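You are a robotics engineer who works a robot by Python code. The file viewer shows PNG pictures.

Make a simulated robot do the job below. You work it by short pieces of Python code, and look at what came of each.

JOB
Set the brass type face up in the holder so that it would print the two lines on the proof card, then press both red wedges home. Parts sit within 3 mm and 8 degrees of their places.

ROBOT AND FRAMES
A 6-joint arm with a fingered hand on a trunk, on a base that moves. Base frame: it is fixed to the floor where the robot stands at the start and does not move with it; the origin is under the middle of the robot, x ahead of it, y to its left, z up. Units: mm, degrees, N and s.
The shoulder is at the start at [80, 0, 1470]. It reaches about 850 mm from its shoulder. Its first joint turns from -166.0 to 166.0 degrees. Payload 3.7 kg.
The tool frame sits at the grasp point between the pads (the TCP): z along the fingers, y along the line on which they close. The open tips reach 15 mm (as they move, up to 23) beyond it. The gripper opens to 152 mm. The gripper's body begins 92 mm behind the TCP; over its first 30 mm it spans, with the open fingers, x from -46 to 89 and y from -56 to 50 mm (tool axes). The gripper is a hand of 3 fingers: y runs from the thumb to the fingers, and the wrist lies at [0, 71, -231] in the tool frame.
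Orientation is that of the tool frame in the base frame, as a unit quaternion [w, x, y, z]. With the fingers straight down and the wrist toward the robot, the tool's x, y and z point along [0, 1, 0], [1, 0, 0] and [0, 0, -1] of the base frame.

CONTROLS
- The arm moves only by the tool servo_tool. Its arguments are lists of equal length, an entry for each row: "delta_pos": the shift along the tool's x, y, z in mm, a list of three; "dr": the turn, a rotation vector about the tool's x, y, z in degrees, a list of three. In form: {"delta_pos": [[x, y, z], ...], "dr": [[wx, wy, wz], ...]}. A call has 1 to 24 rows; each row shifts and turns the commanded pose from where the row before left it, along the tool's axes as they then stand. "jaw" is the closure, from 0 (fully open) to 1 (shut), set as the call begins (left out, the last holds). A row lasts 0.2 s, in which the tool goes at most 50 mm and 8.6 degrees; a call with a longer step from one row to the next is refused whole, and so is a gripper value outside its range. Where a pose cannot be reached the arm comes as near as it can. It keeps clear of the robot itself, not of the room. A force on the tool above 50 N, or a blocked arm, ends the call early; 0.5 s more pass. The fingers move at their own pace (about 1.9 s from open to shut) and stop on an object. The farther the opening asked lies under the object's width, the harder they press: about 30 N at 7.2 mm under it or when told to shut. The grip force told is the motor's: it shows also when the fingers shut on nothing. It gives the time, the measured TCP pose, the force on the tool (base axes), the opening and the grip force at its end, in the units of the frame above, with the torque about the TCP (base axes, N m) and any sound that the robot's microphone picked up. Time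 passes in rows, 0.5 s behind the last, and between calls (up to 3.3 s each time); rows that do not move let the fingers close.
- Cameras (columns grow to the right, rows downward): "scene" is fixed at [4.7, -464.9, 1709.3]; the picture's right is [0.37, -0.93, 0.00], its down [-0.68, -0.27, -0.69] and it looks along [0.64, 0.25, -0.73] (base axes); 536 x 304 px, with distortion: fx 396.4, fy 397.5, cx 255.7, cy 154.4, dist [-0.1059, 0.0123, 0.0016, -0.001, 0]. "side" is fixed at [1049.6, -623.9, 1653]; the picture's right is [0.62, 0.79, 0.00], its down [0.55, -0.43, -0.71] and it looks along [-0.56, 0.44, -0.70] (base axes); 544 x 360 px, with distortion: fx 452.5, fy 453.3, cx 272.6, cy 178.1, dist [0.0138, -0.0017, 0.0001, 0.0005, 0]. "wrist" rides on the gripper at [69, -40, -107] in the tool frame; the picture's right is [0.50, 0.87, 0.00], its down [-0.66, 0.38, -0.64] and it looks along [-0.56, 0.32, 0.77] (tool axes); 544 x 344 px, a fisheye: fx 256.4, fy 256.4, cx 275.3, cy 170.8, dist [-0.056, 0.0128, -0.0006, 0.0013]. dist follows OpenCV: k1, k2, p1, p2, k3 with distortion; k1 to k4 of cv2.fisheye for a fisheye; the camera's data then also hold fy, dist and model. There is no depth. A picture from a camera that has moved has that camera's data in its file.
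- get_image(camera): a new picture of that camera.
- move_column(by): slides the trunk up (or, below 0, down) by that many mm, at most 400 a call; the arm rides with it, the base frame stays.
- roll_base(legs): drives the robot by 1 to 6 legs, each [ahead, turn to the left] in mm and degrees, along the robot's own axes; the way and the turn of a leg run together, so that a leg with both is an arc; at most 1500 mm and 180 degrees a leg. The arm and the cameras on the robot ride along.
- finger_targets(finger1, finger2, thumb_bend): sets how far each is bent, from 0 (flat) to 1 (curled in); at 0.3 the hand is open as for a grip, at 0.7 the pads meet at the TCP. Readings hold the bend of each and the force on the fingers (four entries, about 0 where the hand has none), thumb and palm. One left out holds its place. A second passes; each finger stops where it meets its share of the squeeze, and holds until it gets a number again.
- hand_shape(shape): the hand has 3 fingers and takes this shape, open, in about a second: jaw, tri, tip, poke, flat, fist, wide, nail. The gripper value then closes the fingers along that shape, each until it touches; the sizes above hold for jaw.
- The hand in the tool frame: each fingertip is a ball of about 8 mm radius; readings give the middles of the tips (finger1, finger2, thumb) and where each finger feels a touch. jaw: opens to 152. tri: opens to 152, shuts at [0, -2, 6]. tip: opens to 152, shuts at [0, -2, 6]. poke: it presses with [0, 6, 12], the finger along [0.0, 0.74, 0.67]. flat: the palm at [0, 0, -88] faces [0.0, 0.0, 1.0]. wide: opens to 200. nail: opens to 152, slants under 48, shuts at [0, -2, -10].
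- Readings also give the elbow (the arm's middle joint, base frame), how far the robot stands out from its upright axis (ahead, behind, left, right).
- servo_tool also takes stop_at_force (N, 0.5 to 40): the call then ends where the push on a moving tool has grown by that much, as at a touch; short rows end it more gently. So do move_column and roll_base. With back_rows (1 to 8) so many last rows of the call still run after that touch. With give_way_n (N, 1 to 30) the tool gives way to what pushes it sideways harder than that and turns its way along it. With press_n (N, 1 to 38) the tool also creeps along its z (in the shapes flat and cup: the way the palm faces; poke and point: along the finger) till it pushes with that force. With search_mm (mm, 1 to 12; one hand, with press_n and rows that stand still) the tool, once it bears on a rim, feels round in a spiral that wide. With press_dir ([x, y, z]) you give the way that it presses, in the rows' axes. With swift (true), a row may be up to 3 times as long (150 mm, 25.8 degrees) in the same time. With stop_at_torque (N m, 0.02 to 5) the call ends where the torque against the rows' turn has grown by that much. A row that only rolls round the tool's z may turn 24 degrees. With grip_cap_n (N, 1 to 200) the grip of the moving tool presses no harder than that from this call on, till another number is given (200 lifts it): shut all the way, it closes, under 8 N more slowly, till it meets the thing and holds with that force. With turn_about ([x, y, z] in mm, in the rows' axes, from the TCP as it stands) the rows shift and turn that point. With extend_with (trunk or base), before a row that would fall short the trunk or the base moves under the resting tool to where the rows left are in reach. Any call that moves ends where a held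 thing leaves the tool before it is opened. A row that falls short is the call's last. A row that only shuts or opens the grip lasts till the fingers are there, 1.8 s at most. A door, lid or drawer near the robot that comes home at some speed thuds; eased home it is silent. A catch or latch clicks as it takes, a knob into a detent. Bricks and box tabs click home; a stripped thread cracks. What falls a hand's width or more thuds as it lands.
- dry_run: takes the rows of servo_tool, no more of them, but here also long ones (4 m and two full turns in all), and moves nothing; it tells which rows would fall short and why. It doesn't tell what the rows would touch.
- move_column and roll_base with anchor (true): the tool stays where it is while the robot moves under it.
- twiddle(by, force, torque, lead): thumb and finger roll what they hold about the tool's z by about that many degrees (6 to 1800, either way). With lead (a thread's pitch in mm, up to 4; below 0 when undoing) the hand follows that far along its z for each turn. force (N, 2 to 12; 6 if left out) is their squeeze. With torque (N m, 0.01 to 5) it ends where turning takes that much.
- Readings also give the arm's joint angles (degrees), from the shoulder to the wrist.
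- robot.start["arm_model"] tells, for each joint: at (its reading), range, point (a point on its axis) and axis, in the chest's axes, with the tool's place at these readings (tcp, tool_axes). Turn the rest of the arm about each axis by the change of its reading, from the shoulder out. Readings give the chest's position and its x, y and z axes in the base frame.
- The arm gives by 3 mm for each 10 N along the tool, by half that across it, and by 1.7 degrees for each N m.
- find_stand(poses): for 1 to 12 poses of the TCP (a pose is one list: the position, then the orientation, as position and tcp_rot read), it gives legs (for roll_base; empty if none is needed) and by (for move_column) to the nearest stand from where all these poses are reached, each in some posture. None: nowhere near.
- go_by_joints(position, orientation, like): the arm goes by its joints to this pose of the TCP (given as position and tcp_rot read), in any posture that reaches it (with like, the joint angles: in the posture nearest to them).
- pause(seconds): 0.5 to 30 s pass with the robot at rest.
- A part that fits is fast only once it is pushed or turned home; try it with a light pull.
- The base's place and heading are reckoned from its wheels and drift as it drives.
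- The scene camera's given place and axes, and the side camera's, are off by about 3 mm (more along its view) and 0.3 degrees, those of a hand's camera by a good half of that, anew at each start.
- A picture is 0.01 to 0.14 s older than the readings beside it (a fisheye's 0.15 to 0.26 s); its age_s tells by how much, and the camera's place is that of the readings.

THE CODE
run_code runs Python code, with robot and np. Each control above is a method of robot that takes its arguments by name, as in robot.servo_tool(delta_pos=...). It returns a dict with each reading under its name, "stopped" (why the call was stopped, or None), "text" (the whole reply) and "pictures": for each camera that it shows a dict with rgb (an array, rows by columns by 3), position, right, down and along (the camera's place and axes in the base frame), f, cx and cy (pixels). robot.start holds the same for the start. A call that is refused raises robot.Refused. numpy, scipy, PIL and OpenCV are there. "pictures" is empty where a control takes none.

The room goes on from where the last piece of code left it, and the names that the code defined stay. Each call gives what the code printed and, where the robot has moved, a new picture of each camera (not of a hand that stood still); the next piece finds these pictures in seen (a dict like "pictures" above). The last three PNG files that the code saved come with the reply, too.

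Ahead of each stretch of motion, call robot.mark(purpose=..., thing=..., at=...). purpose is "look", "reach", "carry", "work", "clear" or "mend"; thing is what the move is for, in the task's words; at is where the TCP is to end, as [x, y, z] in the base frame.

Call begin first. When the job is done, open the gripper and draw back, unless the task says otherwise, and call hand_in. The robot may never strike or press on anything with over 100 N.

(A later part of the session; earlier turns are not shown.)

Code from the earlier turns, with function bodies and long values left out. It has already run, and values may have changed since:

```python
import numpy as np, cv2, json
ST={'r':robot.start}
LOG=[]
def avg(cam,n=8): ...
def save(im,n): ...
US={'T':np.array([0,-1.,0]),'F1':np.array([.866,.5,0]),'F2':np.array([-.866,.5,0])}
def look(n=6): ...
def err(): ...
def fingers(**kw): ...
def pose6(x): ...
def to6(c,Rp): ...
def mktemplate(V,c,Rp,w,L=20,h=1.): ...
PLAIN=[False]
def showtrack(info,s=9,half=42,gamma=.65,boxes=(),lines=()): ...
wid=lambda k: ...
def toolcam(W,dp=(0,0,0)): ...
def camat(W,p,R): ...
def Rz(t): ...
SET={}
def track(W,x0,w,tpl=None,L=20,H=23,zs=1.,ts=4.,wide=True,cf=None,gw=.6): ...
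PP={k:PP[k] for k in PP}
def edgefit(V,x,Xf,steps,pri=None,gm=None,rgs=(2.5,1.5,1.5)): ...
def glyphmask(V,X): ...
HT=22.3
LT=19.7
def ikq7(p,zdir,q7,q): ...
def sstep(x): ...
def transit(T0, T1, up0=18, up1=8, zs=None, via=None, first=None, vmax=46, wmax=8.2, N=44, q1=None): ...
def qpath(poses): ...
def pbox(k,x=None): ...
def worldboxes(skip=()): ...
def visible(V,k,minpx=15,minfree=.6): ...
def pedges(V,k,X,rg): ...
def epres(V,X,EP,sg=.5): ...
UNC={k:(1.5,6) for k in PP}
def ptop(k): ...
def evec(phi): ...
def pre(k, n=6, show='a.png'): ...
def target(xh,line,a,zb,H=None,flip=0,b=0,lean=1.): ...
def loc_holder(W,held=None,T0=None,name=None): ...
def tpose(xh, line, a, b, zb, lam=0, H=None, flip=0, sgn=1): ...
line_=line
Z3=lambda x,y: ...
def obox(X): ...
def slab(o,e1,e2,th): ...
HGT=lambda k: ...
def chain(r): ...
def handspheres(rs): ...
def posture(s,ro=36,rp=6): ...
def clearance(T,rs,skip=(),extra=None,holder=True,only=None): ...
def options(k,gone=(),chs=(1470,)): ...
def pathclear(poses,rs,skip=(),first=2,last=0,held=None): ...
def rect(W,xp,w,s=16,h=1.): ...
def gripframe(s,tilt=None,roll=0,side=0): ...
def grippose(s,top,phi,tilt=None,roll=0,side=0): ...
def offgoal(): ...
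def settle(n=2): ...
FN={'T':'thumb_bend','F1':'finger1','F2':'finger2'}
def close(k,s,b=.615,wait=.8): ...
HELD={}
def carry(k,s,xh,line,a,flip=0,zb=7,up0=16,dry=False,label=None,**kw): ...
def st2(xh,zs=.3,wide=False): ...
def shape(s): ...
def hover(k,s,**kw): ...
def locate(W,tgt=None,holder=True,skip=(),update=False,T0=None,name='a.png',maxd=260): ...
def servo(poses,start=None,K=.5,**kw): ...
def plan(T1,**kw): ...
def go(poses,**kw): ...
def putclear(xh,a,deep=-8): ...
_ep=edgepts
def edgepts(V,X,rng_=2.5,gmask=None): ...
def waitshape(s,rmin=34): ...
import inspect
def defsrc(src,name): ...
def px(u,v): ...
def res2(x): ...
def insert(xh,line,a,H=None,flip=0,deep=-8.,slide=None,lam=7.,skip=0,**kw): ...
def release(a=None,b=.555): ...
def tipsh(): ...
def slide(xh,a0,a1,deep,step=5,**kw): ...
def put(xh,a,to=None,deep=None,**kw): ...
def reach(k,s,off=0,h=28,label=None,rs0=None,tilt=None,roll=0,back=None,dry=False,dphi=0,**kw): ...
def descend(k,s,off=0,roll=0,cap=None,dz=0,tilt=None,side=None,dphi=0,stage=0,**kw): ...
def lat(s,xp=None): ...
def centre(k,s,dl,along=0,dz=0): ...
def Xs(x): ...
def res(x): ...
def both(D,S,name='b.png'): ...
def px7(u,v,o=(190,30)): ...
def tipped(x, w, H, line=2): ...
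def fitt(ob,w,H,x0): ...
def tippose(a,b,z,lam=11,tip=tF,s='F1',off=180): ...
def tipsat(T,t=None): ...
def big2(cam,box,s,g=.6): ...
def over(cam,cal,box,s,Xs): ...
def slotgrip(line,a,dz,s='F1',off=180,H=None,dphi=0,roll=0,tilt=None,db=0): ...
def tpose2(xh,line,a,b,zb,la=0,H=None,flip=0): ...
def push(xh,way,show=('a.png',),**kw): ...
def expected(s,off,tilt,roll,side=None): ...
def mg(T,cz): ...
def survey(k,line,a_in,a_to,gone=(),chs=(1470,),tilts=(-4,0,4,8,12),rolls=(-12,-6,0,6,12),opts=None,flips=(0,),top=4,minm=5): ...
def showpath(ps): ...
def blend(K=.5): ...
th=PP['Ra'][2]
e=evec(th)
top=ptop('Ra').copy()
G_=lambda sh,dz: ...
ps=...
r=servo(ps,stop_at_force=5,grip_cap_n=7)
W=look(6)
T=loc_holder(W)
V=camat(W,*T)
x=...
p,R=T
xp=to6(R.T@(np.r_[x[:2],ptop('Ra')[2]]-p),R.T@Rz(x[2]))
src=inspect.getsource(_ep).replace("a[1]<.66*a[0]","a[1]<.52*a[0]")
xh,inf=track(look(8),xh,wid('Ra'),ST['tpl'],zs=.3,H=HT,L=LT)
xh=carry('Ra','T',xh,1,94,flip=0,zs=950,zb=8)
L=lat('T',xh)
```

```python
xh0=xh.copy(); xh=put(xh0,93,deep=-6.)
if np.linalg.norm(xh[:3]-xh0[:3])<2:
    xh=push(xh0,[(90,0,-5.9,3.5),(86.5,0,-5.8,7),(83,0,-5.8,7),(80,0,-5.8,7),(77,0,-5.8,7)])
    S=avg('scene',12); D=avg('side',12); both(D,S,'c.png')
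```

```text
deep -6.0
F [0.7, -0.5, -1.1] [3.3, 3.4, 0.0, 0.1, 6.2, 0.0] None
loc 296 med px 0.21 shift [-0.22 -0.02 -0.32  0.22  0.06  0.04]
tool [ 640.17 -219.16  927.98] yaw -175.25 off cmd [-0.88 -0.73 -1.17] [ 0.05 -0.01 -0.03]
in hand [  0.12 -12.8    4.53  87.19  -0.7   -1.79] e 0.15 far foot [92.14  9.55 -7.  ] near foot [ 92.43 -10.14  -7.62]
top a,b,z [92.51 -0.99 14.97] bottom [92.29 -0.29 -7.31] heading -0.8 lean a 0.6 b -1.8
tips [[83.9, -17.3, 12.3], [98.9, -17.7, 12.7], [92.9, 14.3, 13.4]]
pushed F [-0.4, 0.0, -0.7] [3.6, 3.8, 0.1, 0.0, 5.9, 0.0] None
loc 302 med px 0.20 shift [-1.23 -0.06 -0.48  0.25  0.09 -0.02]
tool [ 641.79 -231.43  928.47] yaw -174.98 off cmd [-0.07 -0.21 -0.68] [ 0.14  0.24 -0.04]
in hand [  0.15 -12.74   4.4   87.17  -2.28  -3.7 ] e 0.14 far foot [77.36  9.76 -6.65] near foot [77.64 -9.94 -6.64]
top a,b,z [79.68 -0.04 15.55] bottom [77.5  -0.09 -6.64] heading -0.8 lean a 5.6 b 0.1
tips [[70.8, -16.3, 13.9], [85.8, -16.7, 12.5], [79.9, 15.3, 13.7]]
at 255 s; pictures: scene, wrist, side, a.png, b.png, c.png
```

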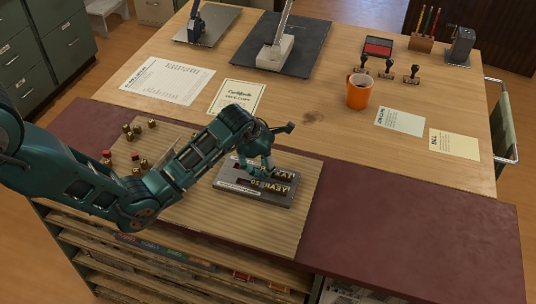

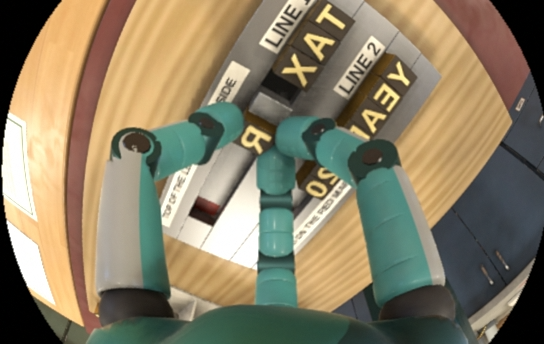

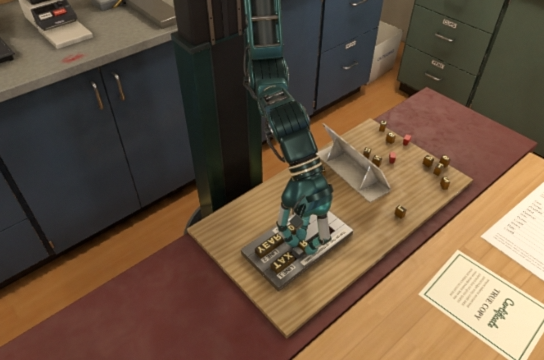

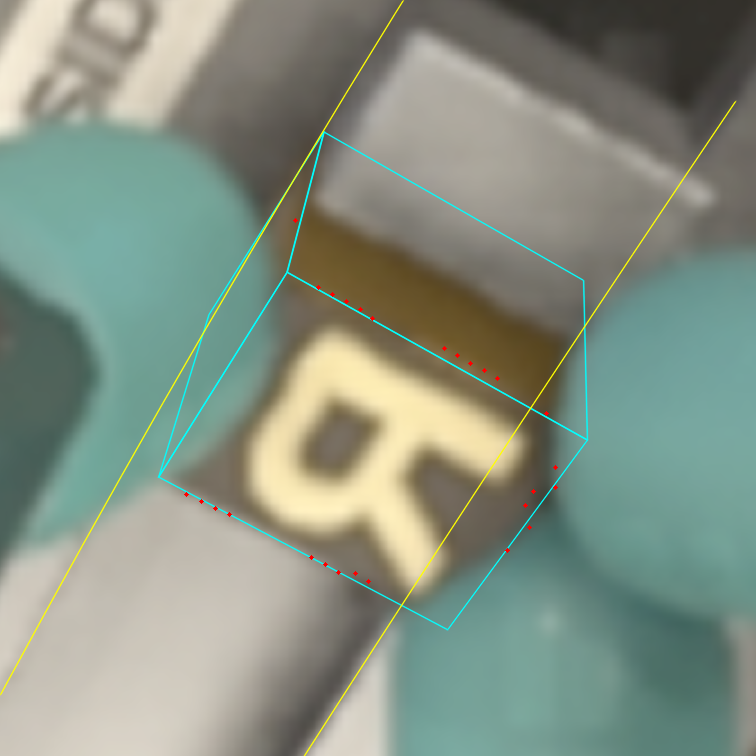

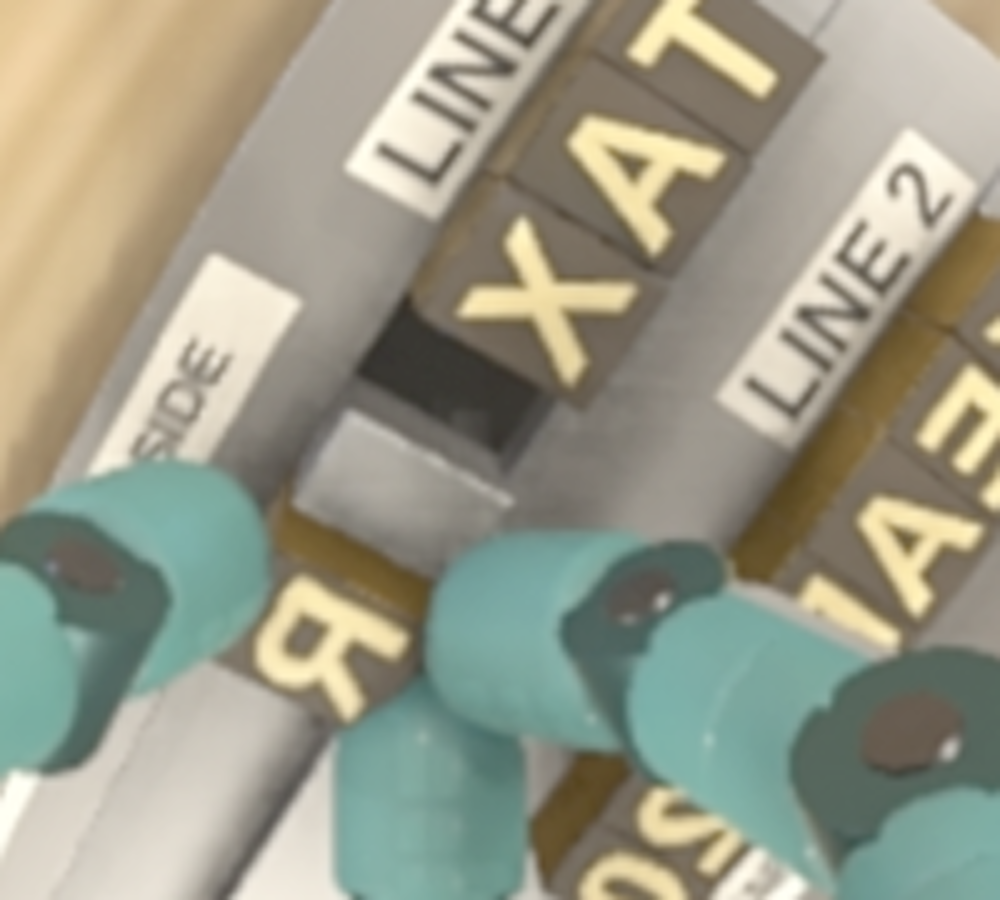

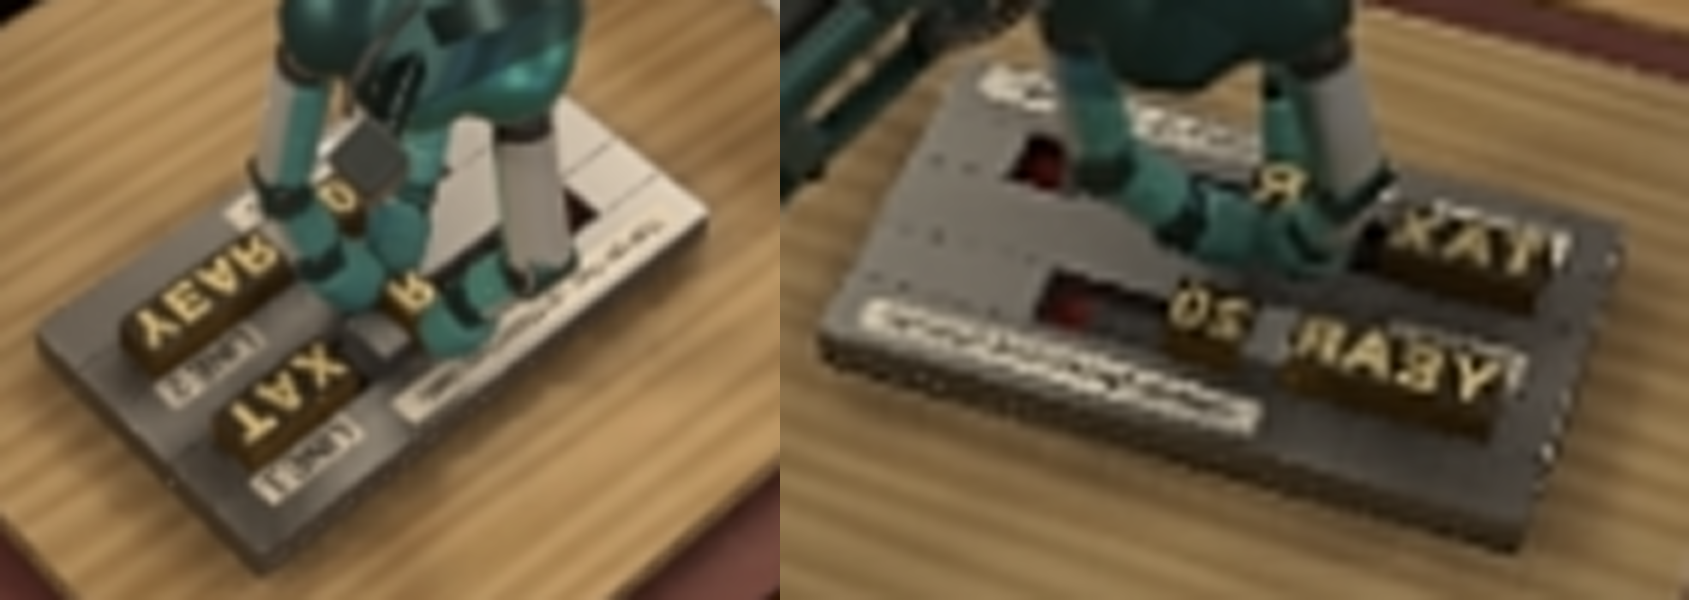

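```python
xh=push(xh0,[(73.5,0,-5.6,7),(70,0,-5.6,7),(66.5,0,-5.6,7),(64.3,0,-5.6,6),(63.6,0,-5.8,3.5)])
```

```text
pushed F [-0.7, 1.4, -0.5] [3.5, 4.0, 0.1, 0.0, 6.0, 0.1] None
loc 301 med px 0.17 shift [-0.87 -0.66 -0.85  0.15  0.16  0.04]
tool [ 642.4  -246.75  929.73] yaw -175.06 off cmd [-0.18 -0.56  0.44] [-0.1   0.02  0.02]
in hand [ -0.14 -12.76   4.39  86.73  -0.86  -5.49] e 0.13 far foot [64.46 10.27 -5.22] near foot [64.85 -9.42 -5.72]
top a,b,z [64.87 -0.14 16.82] bottom [64.66  0.43 -5.47] heading -1.1 lean a 0.5 b -1.5
tips [[55.8, -16.4, 14.6], [70.8, -16.8, 14.0], [64.9, 15.2, 15.1]]
at 257 s; pictures: scene, wrist, side, a.png, b.png
```

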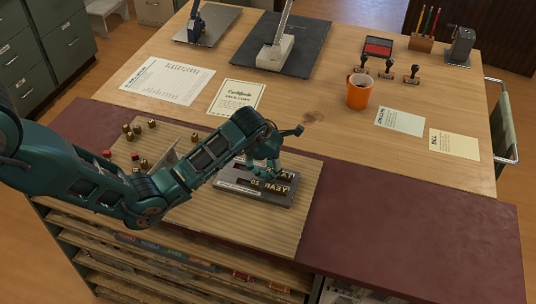

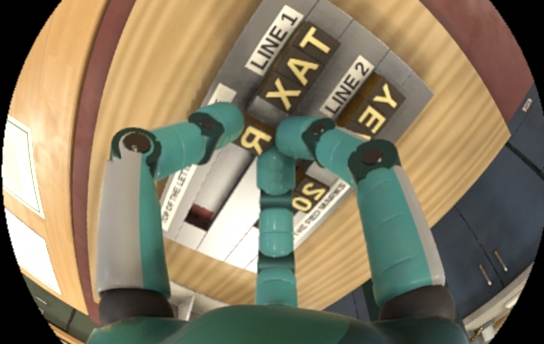

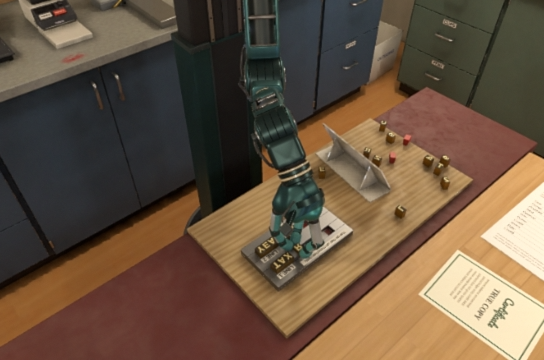

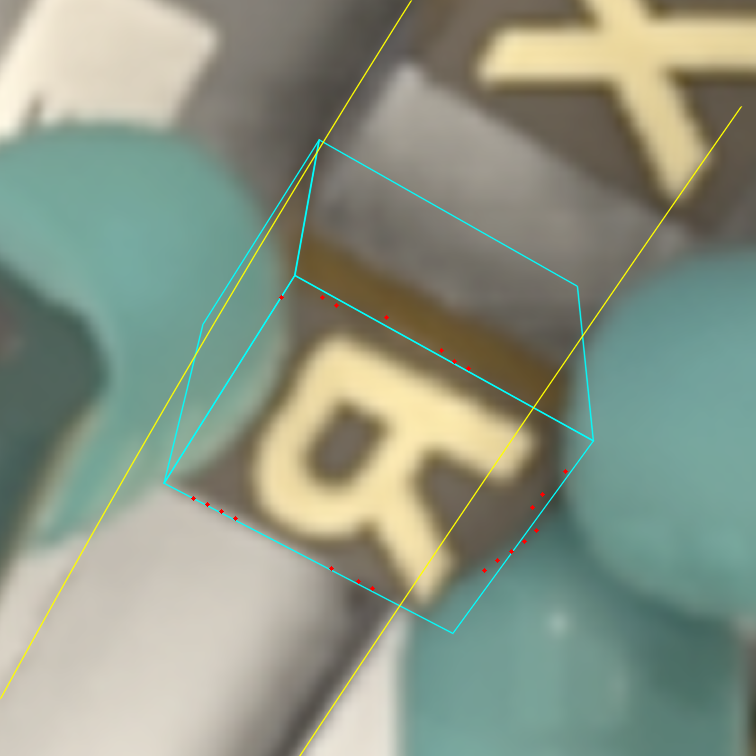

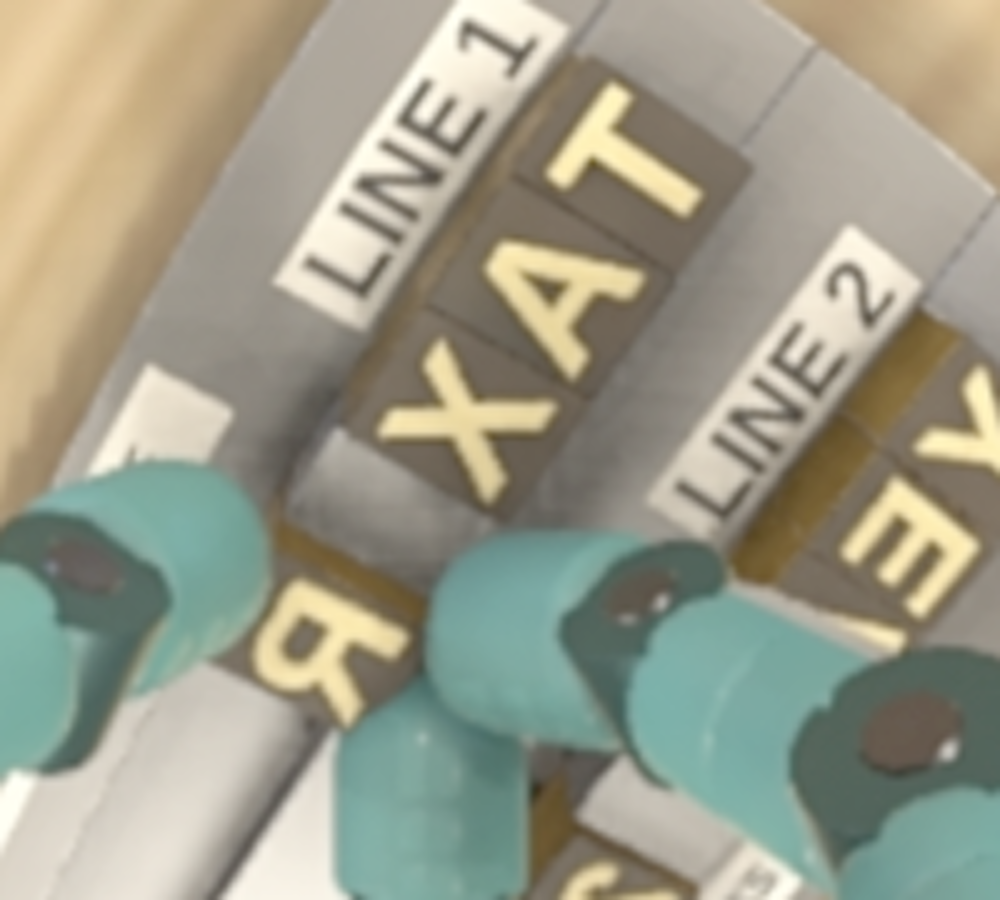

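```python
def release3(a,b=.555,bp=.672):
    k=HELD['k']; s=HELD['s']; robot.mark(purpose='clear',thing=('red wedge' if k[0]=='w' else 'space' if k[0]=='s' else 'brass type '+k[0]),at=(ST['T'][0]+[0,0,16]).round(1).tolist())
    T=ST['T']; r=fingers(**{FN[f]:(b if f==s else bp) for f in US}); print('released',r['finger forces'],r['fingertips'],r['force'])
    SET[k]=(HELD['line'],a); ST['s']=None; ST['T']=T; ST['back']=None
release3(64.8); SET['sp2']=(1,51.)
ps=reach('Eb','F2',180,rs0={'T':36,'F1':14,'F2':14},zs=958,dry=True)
T=grippose('F2',ptop('Eb')+[0,0,28],PP['Eb'][2]+180); print(clearance(T,{'T':36,'F1':14,'F2':36},('Eb',))[:2], clearance(T,posture('F2'),('Eb',))[:2])
```

```text
released [0.0, 0.0, 0.1, 0.1, 0.0, 0.0] [[11.9, 7.0, 5.8], [-11.9, 7.1, 5.7], [0.1, -37.3, 5.7]] [0.5, 0.3, 0.0]
rows 8 q min [ 20.   3.   0.  88.  21. -99. 142.] max [ 33.  24.   0. 123.  28. -75. 148.] ik err 0.0 max tilt 6 end [ 20.   3.   0. 122.  28. -97. 147.]
path clearance [((14.8, 'Eb', 'F20'), 8)]
not moved
[(16.9, 'card', 'F22'), (34.5, 'gusset1', 'F20')] [(16.9, 'card', 'F22'), (34.5, 'gusset1', 'F20')]
at 258 s; pictures: scene, wrist, side
```

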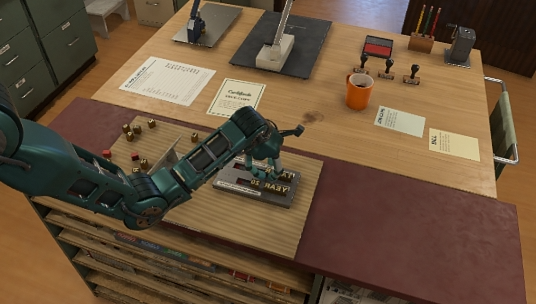

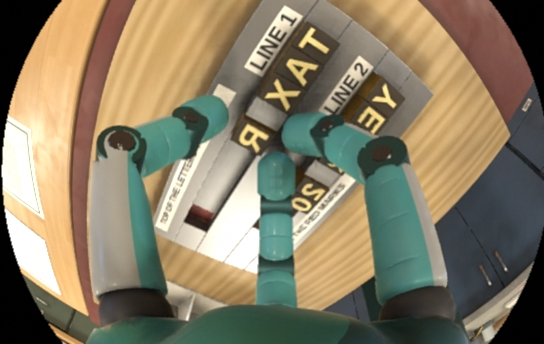

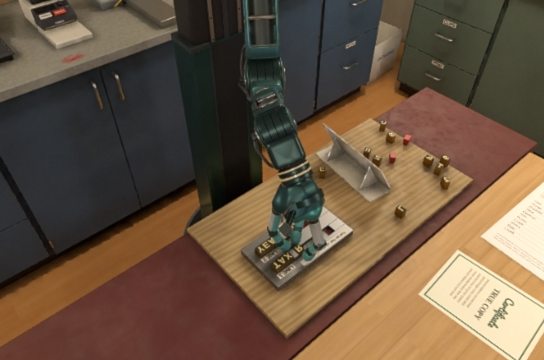

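```python
src=inspect.getsource(reach).replace("r=go(ps); brief()","r=go(ps,grip_cap_n=16); brief()"); defsrc(src,'reach')
ps=reach('Eb','F2',180,rs0={'T':36,'F1':14,'F2':14},zs=958)
def measure(k,**kw):
    W=look(8); T=locate(W,k,update=False,**kw); err(); PP[k]=list(ST['fit'][k]); UNC[k]=(.4,1.5)
ST['r']=robot.pause(seconds=.5); measure('Eb')
```

```text
rows 8 q min [ 20.   3.   0.  88.  21. -99. 142.] max [ 33.  24.   0. 123.  28. -75. 148.] ik err 0.0 max tilt 6 end [ 20.   3.   0. 122.  28. -97. 147.]
path clearance [((14.8, 'Eb', 'F20'), 8)]
t 260.3 pos [523.8, -58.5, 943.1] yaw -154.9 z [-0.06  0.04 -1.  ] F [0.1, -0.1, 0.8] w 30.3 ff 0.1 stop None
   q [19.7, 2.8, 0.0, 122.1, 27.7, -96.9, 146.9] tips [[12.3, 6.7, 7.5], [-11.9, 7.1, 5.7], [0.1, -37.3, 5.7]] bend [0.67, 0.67, 0.55] [0.0, 0.0, 0.0, 0.1, 0.0, 0.0]
shift [ 0.04 -0.52  0.36 -0.    0.02  0.  ] holder pts 0
   N [565.1   84.56  19.1 ] moved [0. 0. 0.] n 0 e 9.00
   Eb [511.13 -48.49 -33.69] moved [-0.   0.5  1.3] n 58 e 0.16
tool [523.38 -58.92 943.55] yaw -154.89 off cmd [ 0.63 -1.8  -1.62] [-0.26  0.19  0.06]
at 261 s; pictures: scene, wrist, side, a.png
```

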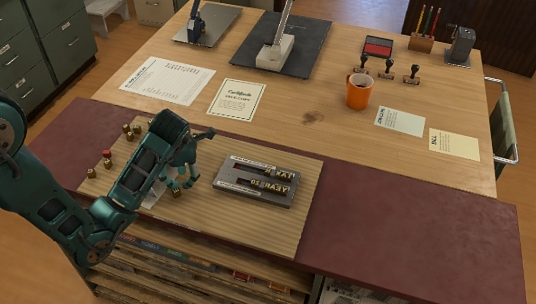

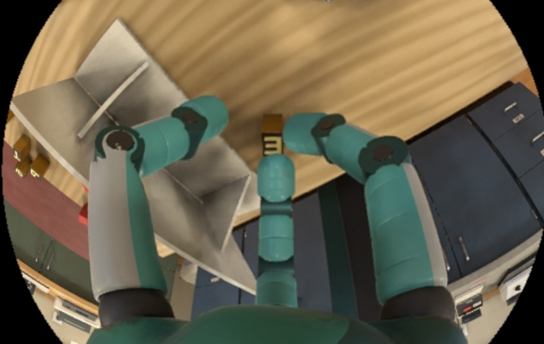

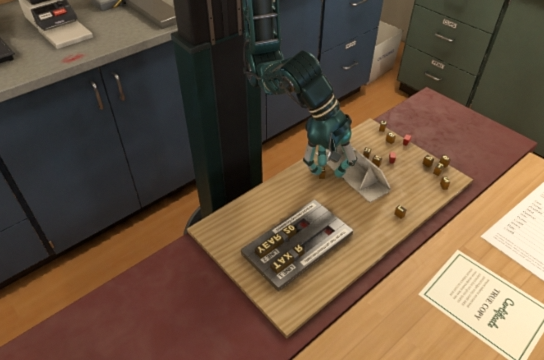

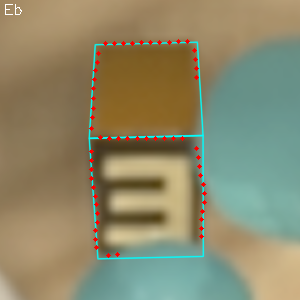

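```python
Tk=ST['T']; shape('F2'); waitshape('F2'); ST['T']=Tk
r=descend('Eb','F2',180,side=-1.4); print(r['stopped'],r['finger forces'])
pre('Eb'); offgoal(); L=lat('F2')
```

```text
tips [[8.4, 4.0, 6.4], [-32.3, 17.5, 6.2], [-0.3, -9.4, 6.4]]
tips [[8.4, 4.0, 6.4], [-32.3, 17.5, 6.2], [-0.3, -9.4, 6.4]]
None [0.0, 0.0, 0.0, 0.0, 0.0, 0.1]
shift [-0.39 -0.05  0.14  0.    0.    0.  ] holder pts 0
   Eb [511.15 -48.49 -33.72] moved [ 0.  0. -0.] n 14 e 0.04
tool [523.12 -55.45 917.32] yaw -153.63 off cmd [-0.39 -0.05  0.14] [0. 0. 0.]
in tool [-10.68   8.96   2.63  30.91   2.     3.47] e 0.14 36
hand off its goal: toward single 0.30, across -0.26, up 0.14
tips in the piece frame (along, across, up) [[18.6, -5.5, -5.1], [-23.1, 3.8, -2.0], [18.0, 10.4, -5.0]] single across 3.78 pair across 2.44
at 265 s; pictures: scene, wrist, side, a.png
```

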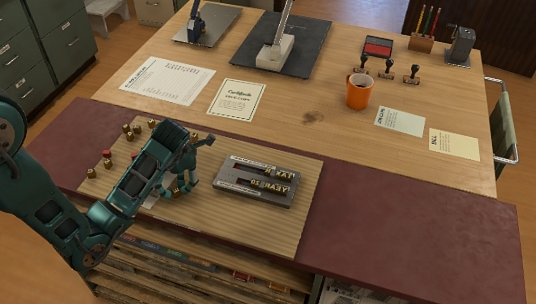

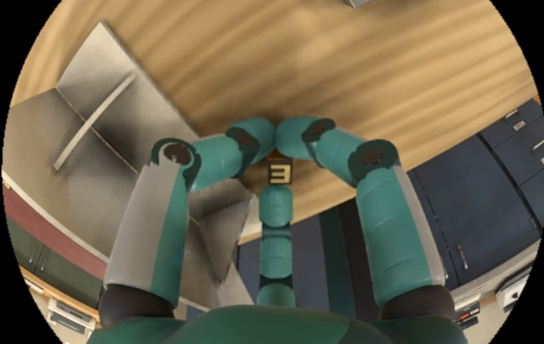

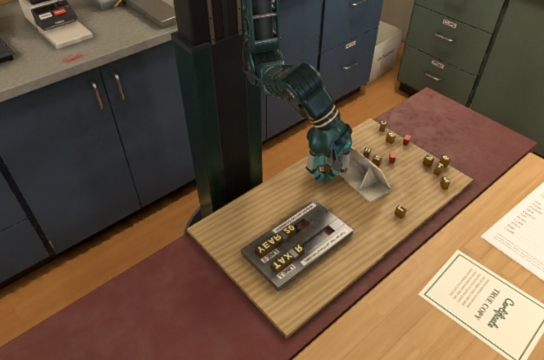

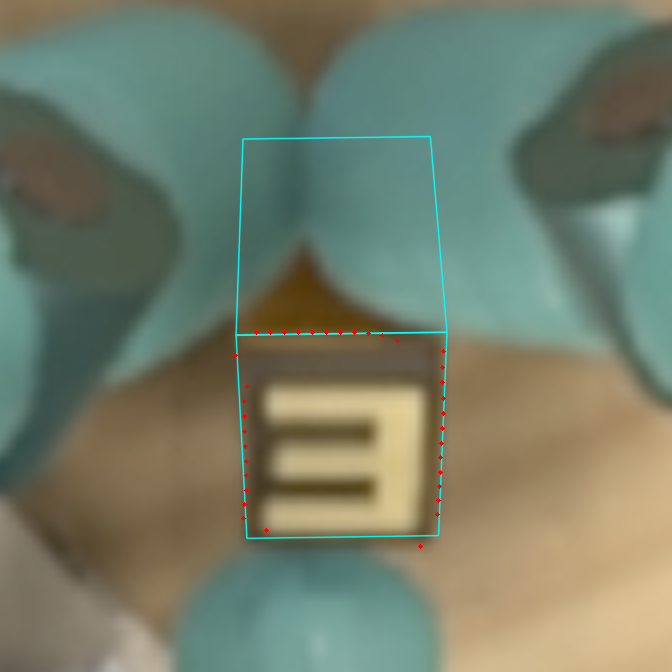

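```python
L=centre('Eb','F2',-1.3,along=-.5)
xh=close('Eb','F2',.63,wait=.5); L=lat('F2',xh)
_=carry('Eb','F2',xh,1,92,flip=0,dry=True,zs=958,zb=8)
putclear(xh,92); putclear(xh,79)
```

```text
shift [ 0.66  0.78  0.06 -0.   -0.01  0.  ] holder pts 0
   Eb [511.08 -48.54 -33.97] moved [-0.  -0.1 -0.3] n 42 e 0.09
tool [522.65 -55.49 917.38] yaw -153.63 off cmd [0.66 0.78 0.06] [-0.   -0.01  0.  ]
in tool [-11.23   7.23   2.66  29.45   2.     3.46] e 0.09 43
hand off its goal: toward single -0.11, across 1.01, up 0.06
tips in the piece frame (along, across, up) [[18.4, -6.8, -5.0], [-23.6, 1.4, -1.9], [17.4, 9.1, -5.0]] single across 1.41 pair across 1.13
forces [2.9, 5.5, 0.0, 0.0, 3.9, 0.1] tips [[8.7, 4.6, 5.7], [-24.5, 14.3, 7.5], [-0.9, -8.9, 5.2]] touch [[1.2, 5.8, 7.0], [-19.1, 10.8, 7.5], [-2.9, -4.0, 5.1]]
in hand [-9.67  6.72  2.63 29.49  1.57  3.75] g 0.06 e 0.21 11
tips in the piece frame (along, across, up) [[16.8, -7.2, -4.3], [-16.9, 0.7, -3.7], [15.1, 9.3, -3.6]] single across 0.74 pair across 1.07
rows 8 q min [  19.    1.    0.   57.   28. -107.   92.] max [ 33.  42.   0. 121.  42. -93. 144.] ik err 0.0 max tilt 4 end [  33.   42.    0.   57.   40. -102.   92.]
path clearance [((11.3, 'Ra', 'F10'), 8)]
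held piece clearance 8
not moved
clear at 92 shut [(3.4, 'Ra', 'F10'), (8.1, '0', 'F20')] open [(1.4, '0', 'F20'), (3.4, 'Ra', 'F10')]
clear at 79 shut [(-3.8, 'Ra', 'F10'), (6.1, 'sp2', 'F10')] open [(-3.8, 'Ra', 'F10'), (1.4, '2a', 'F20')]
at 267 s; pictures: scene, wrist, side, a.png
```

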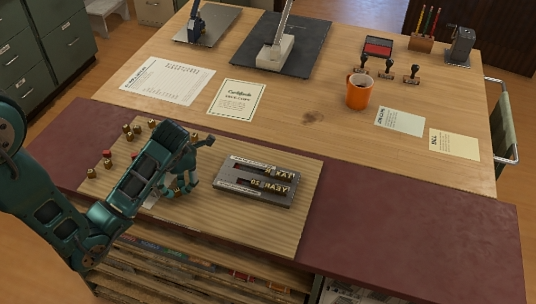

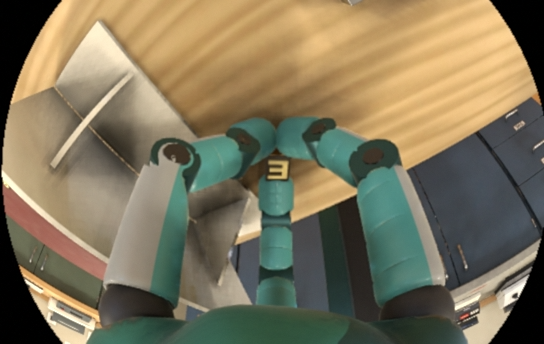

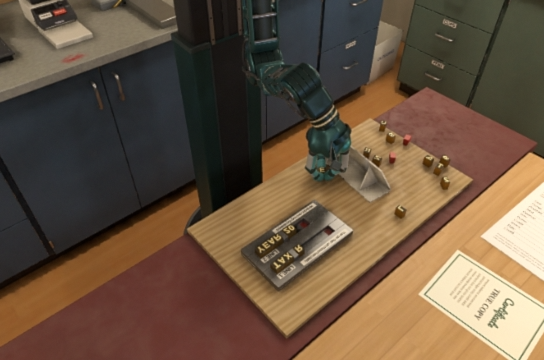

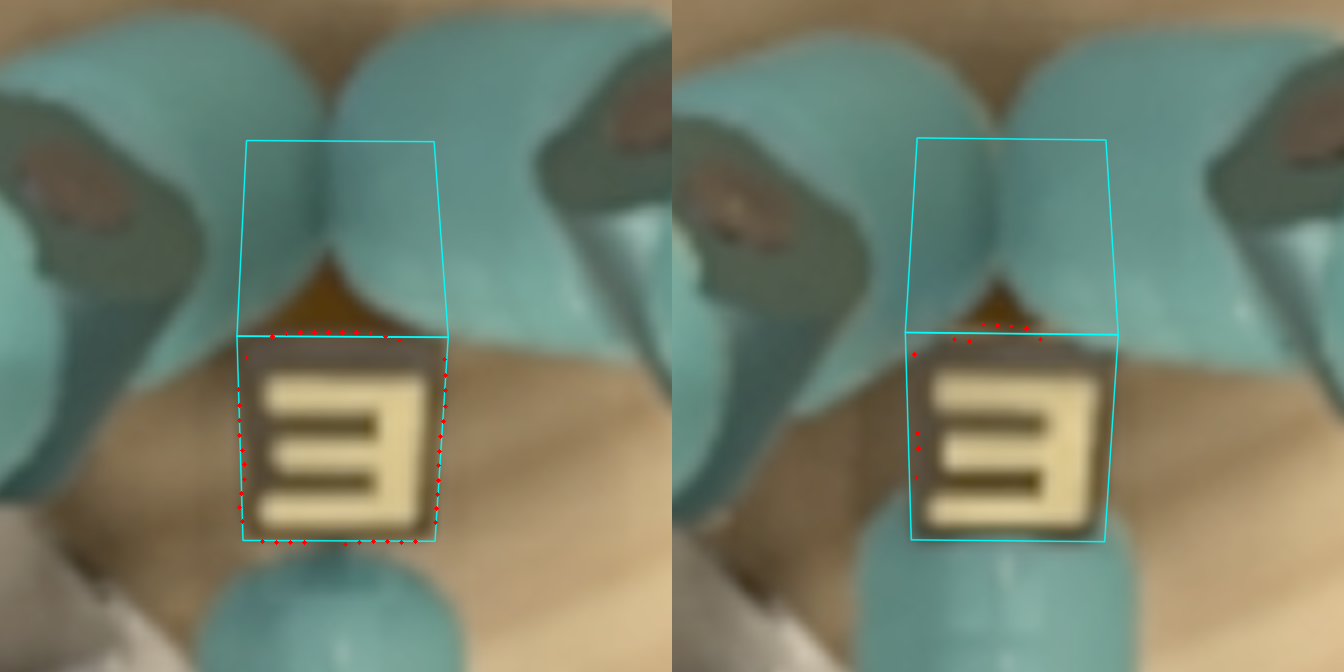

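```python
xh_g=xh.copy()
xh=carry('Eb','F2',xh,1,92,flip=0,zs=958,zb=8)
putclear(xh,92); tipsh(); L=lat('F2',xh)
```

```text
rows 8 q min [  19.    1.    0.   57.   28. -107.   92.] max [ 33.  42.   0. 121.  42. -93. 144.] ik err 0.0 max tilt 4 end [  33.   42.    0.   57.   40. -102.   92.]
path clearance [((11.3, 'Ra', 'F10'), 8)]
held piece clearance 8
forces [2.8, 5.3, 0.0, 0.0, 3.7, 0.0] tips [[8.7, 4.6, 5.7], [-24.5, 14.3, 7.5], [-0.9, -8.9, 5.2]] None
loc 370 med px 0.26 shift [-1.28  0.14  1.18  0.07  0.   -0.05]
tool [ 665.29 -216.75  943.33] yaw -116.67 off cmd [-0.21  0.49  1.69] [-0.03  0.02  0.06]
in hand [-9.68  6.87  2.68 29.62  0.62  4.83] e 0.21 far foot [91.87 10.34 10.16] near foot [91.78 -9.33  9.15]
top a,b,z [92.36 -0.64 31.92] bottom [91.83  0.5   9.66] heading 0.2 lean a 1.4 b -2.9
clear at 92 shut [(3.4, 'Ra', 'F10'), (8.4, '0', 'F20')] open [(1.6, '0', 'F20'), (3.4, 'Ra', 'F10')]
tips [[85.3, 16.4, 28.4], [93.2, -17.3, 27.6], [101.8, 14.7, 29.1]]
tips in the piece frame (along, across, up) [[16.8, -7.0, -4.6], [-16.9, 1.0, -3.5], [15.2, 9.5, -3.4]] single across 1.00 pair across 1.24
at 269 s; pictures: scene, wrist, side, a.png
```

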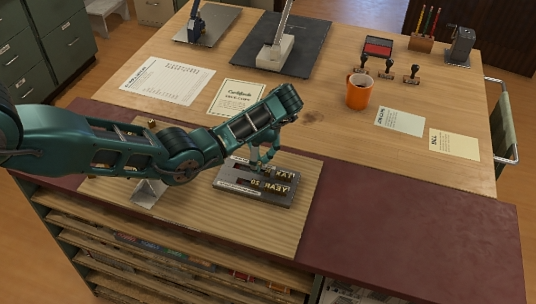

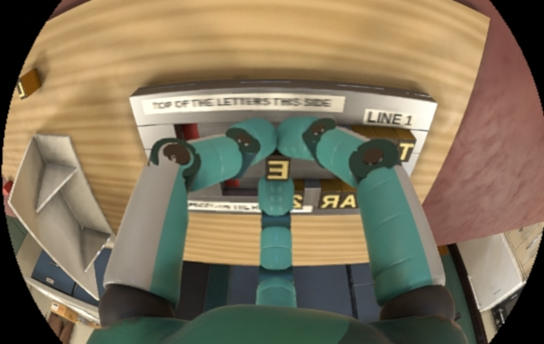

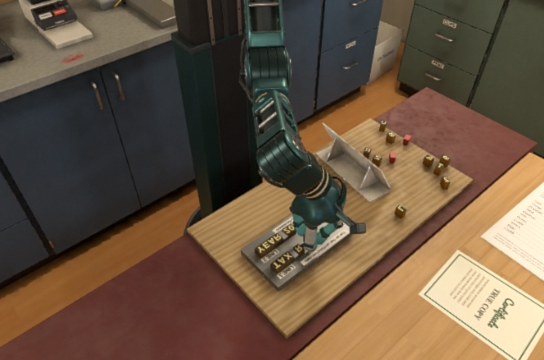

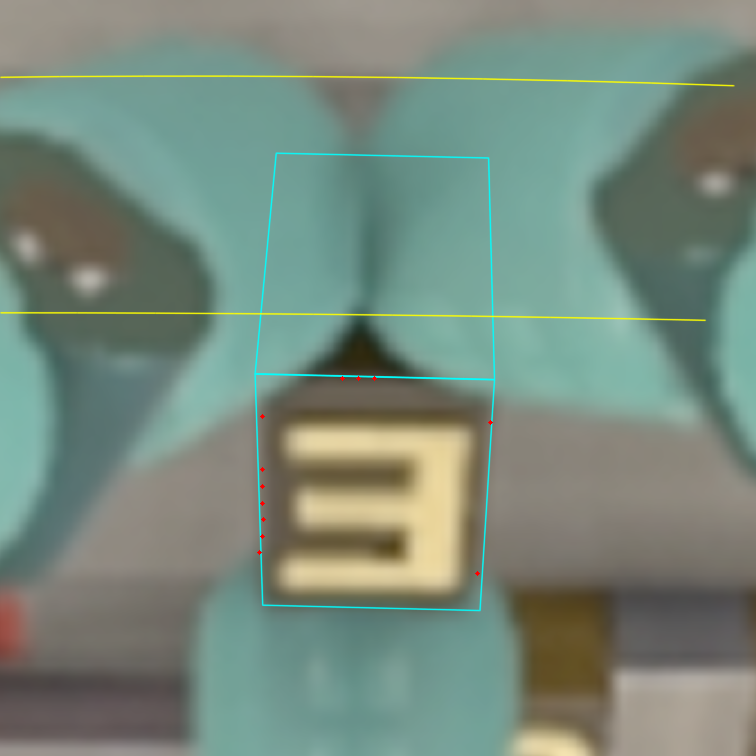

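```python
xh0=(xh+xh_g)/2; xh=put(xh0,91.5,deep=-7.5)
if np.linalg.norm(xh[:3]-xh0[:3])<2:
    xh=push(xh0,[(88,0,-7.3,2),(84.5,0,-7.1,4),(81.5,0,-7.1,4),(79.2,0,-7.2,3)])
```

```text
deep -7.5
F [-0.9, -0.9, -0.6] [2.6, 6.3, 0.0, 0.0, 3.2, 0.1] None
loc 354 med px 0.24 shift [-0.85 -0.07 -0.08 -0.07 -0.1   0.02]
tool [ 665.35 -217.07  926.05] yaw -116.57 off cmd [-0.49  0.63  0.41] [ 0.15 -0.18  0.2 ]
in hand [-9.15  6.54  1.93 29.46  0.34  4.67] e 0.07 far foot [91.82  9.9  -6.43] near foot [91.77 -9.8  -6.48]
top a,b,z [92.07 -0.01 15.85] bottom [91.79  0.05 -6.45] heading 0.1 lean a 0.7 b -0.1
tips [[85.1, 16.2, 10.8], [92.9, -17.6, 11.5], [101.6, 14.5, 11.7]]
pushed F [-1.6, 1.0, -0.5] [2.9, 6.3, 0.0, 0.0, 3.2, 0.1] None
loc 366 med px 0.24 shift [-1.48  0.22 -0.34 -0.1   0.14 -0.06]
tool [ 666.51 -228.94  925.12] yaw -116.81 off cmd [-0.06 -0.23 -0.72] [-0.12 -0.04  0.03]
in hand [-9.54  6.67  2.58 31.35  1.22  2.72] e 0.13 far foot [79.61  9.47 -8.1 ] near foot [ 79.01 -10.21  -7.65]
top a,b,z [80.18  0.12 14.4 ] bottom [79.31 -0.37 -7.88] heading 1.7 lean a 2.2 b 1.3
tips [[74.0, 15.8, 10.7], [80.8, -17.0, 10.7], [89.3, 15.1, 10.4]]
at 274 s; pictures: scene, wrist, side, a.png, b.png
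```

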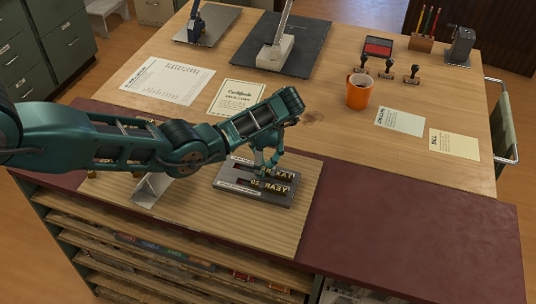

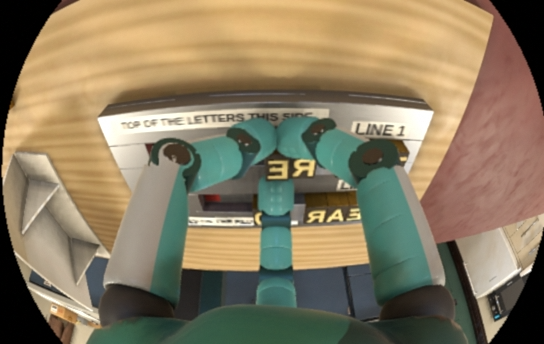

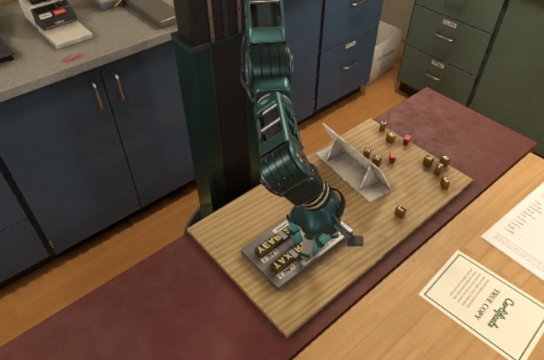

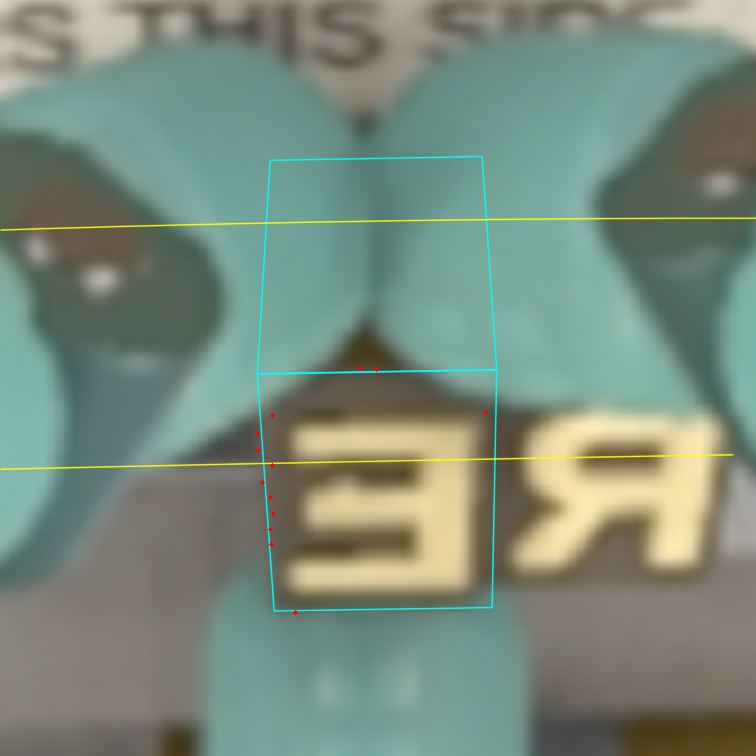

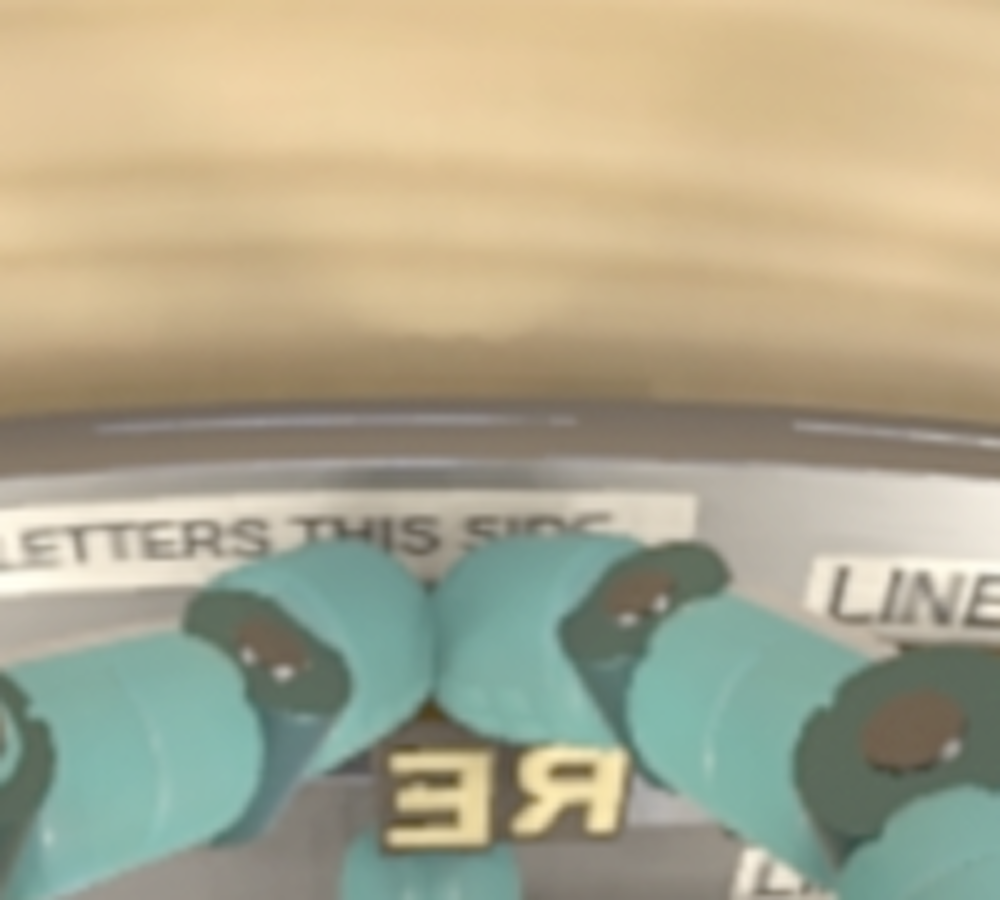

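```python
release3(79.8,b=.565,bp=.675)
if max(ST['r']['finger forces'])<1.5:
    r=robot.move_column(by=75); ST['r']=r; LOG.append(r); print(r['stopped'],r['position'],r['chest position'])
    CH=np.array([123.3,0,1470.]); ST['cmd']=(ST['cmd'][0]+[0,0,75],ST['cmd'][1]); ST['T']=(ST['T'][0]+[0,0,75],ST['T'][1])
    ps=reach('2b','F1',180,rs0={'T':14,'F1':14,'F2':34},zs=995,up0=1,via=[[700,-60,1010],[715,60,1005]],dry=True)
```

```text
released [0.0, 0.0, 0.1, 0.1, 0.1, 0.1] [[11.5, 6.5, 5.8], [-31.1, 18.2, 7.2], [-0.1, -14.5, 5.5]] [0.1, -1.1, 0.5]
None [668.9, -228.5, 999.2] [123.6, -0.3, 1469.6]
rows 11 q min [ -12.   35.    0.   52.   36. -100.   91.] max [ 31.  43.   0.  68.  38. -78. 105.] ik err 0.0 max tilt 5 end [-12.  36.   0.  53.  37. -78.  99.]
path clearance [((14.8, '2b', 'F10'), 11)]
not moved
at 276 s; pictures: scene, wrist, side
```

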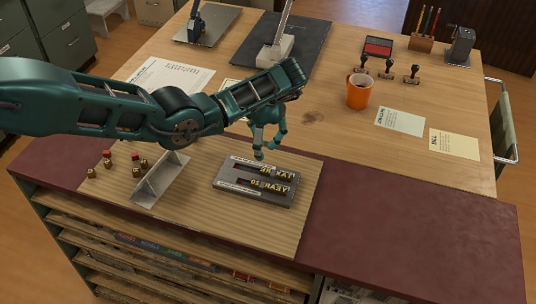

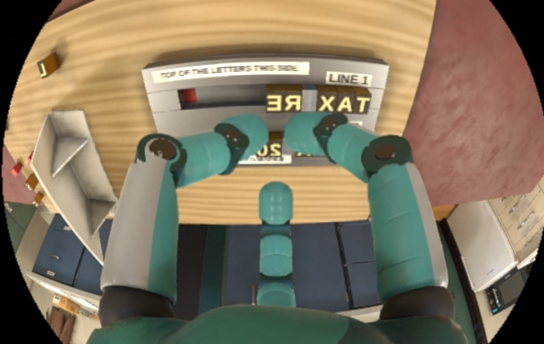

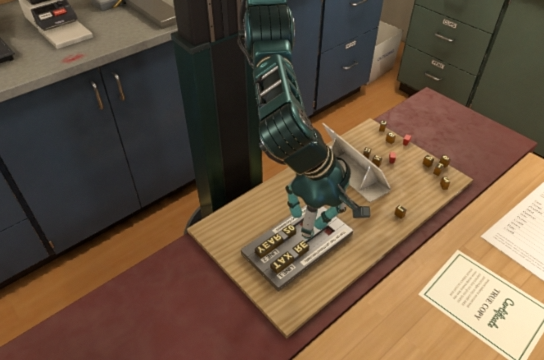

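```python
ps=reach('2b','F1',180,rs0={'T':14,'F1':14,'F2':34},zs=995,up0=1,via=[[700,-60,1010],[715,60,1005]])
hover('2b','F1'); waitshape('F1')
```

```text
rows 11 q min [ -12.   35.    0.   52.   36. -100.   91.] max [ 31.  43.   0.  68.  38. -78. 105.] ik err 0.0 max tilt 5 end [-12.  36.   0.  53.  37. -78.  99.]
path clearance [((14.8, '2b', 'F10'), 11)]
t 278.9 pos [702.2, 162.7, 943.5] yaw -93.2 z [ 0.06 -0.04 -1.  ] F [0.2, 0.7, 0.0] w 9.9 ff 0.1 stop None
   q [-11.8, 36.4, 0.0, 52.6, 36.6, -77.4, 99.3] tips [[11.5, 6.5, 5.8], [-31.1, 18.2, 7.2], [-0.3, -13.8, 5.5]] bend [0.67, 0.56, 0.66] [0.0, 0.0, 0.0, 0.0, 0.0, 0.1]
tips [[31.4, 18.8, 5.9], [-8.4, 4.5, 6.1], [0.4, -8.0, 5.7]]
shift [-0.18 -1.17 -0.03 -0.   -0.02 -0.  ] holder pts 24
   2b [714.23 153.23 146.94] moved [ 0.1 -0.  -0.2] n 71 e 0.11
   6 [667.41 214.76  -5.69] moved [-0.1  0.2  0.6] n 44 e 0.12
tool [701.67 161.6  943.68] yaw -93.19 off cmd [-0.61  0.67 -1.5 ] [ 0.01 -0.12 -0.23]
tips [[31.4, 18.8, 5.9], [-8.4, 4.5, 6.1], [0.4, -8.0, 5.7]]
at 281 s; pictures: scene, wrist, side, a.png
```

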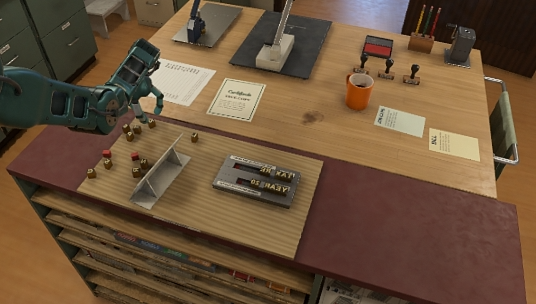

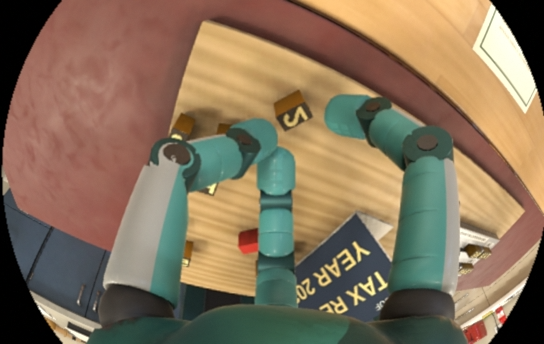

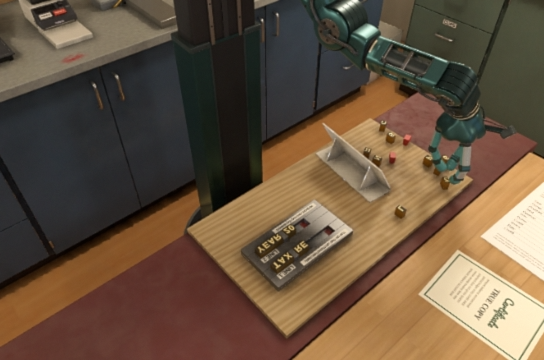

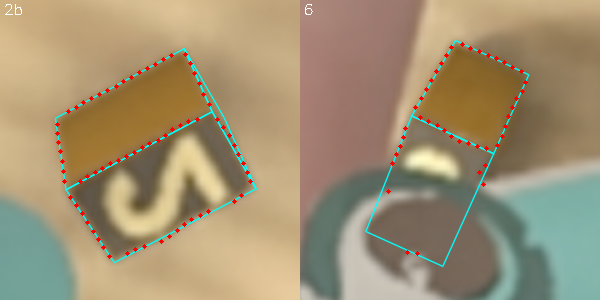

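```python
r=descend('2b','F1',180,side=-1.7,dphi=2,dz=.5); print(r['stopped'],r['finger forces'])
pre('2b'); offgoal(); L=lat('F1')
```

```text
None [0.0, 0.0, 0.0, 0.0, 0.0, 0.0]
shift [-0.07 -0.01 -1.11 -0.06 -0.08 -0.08] holder pts 21
   2b [714.76 153.11 145.74] moved [ 0.5 -0.1 -1.2] n 81 e 0.15
tool [701.35 159.35 916.56] yaw -91.20 off cmd [-0.07 -0.01 -1.11] [-0.06 -0.08 -0.08]
in tool [ 13.48   5.88   1.95 146.22   2.05  -3.54] e 0.13 81
hand off its goal: toward single -0.06, across 0.04, up -1.11
tips in the piece frame (along, across, up) [[-22.3, 0.8, -2.4], [18.6, 11.0, -5.5], [18.3, -4.3, -5.0]] single across 0.76 pair across 3.36
at 283 s; pictures: scene, wrist, side, a.png
```

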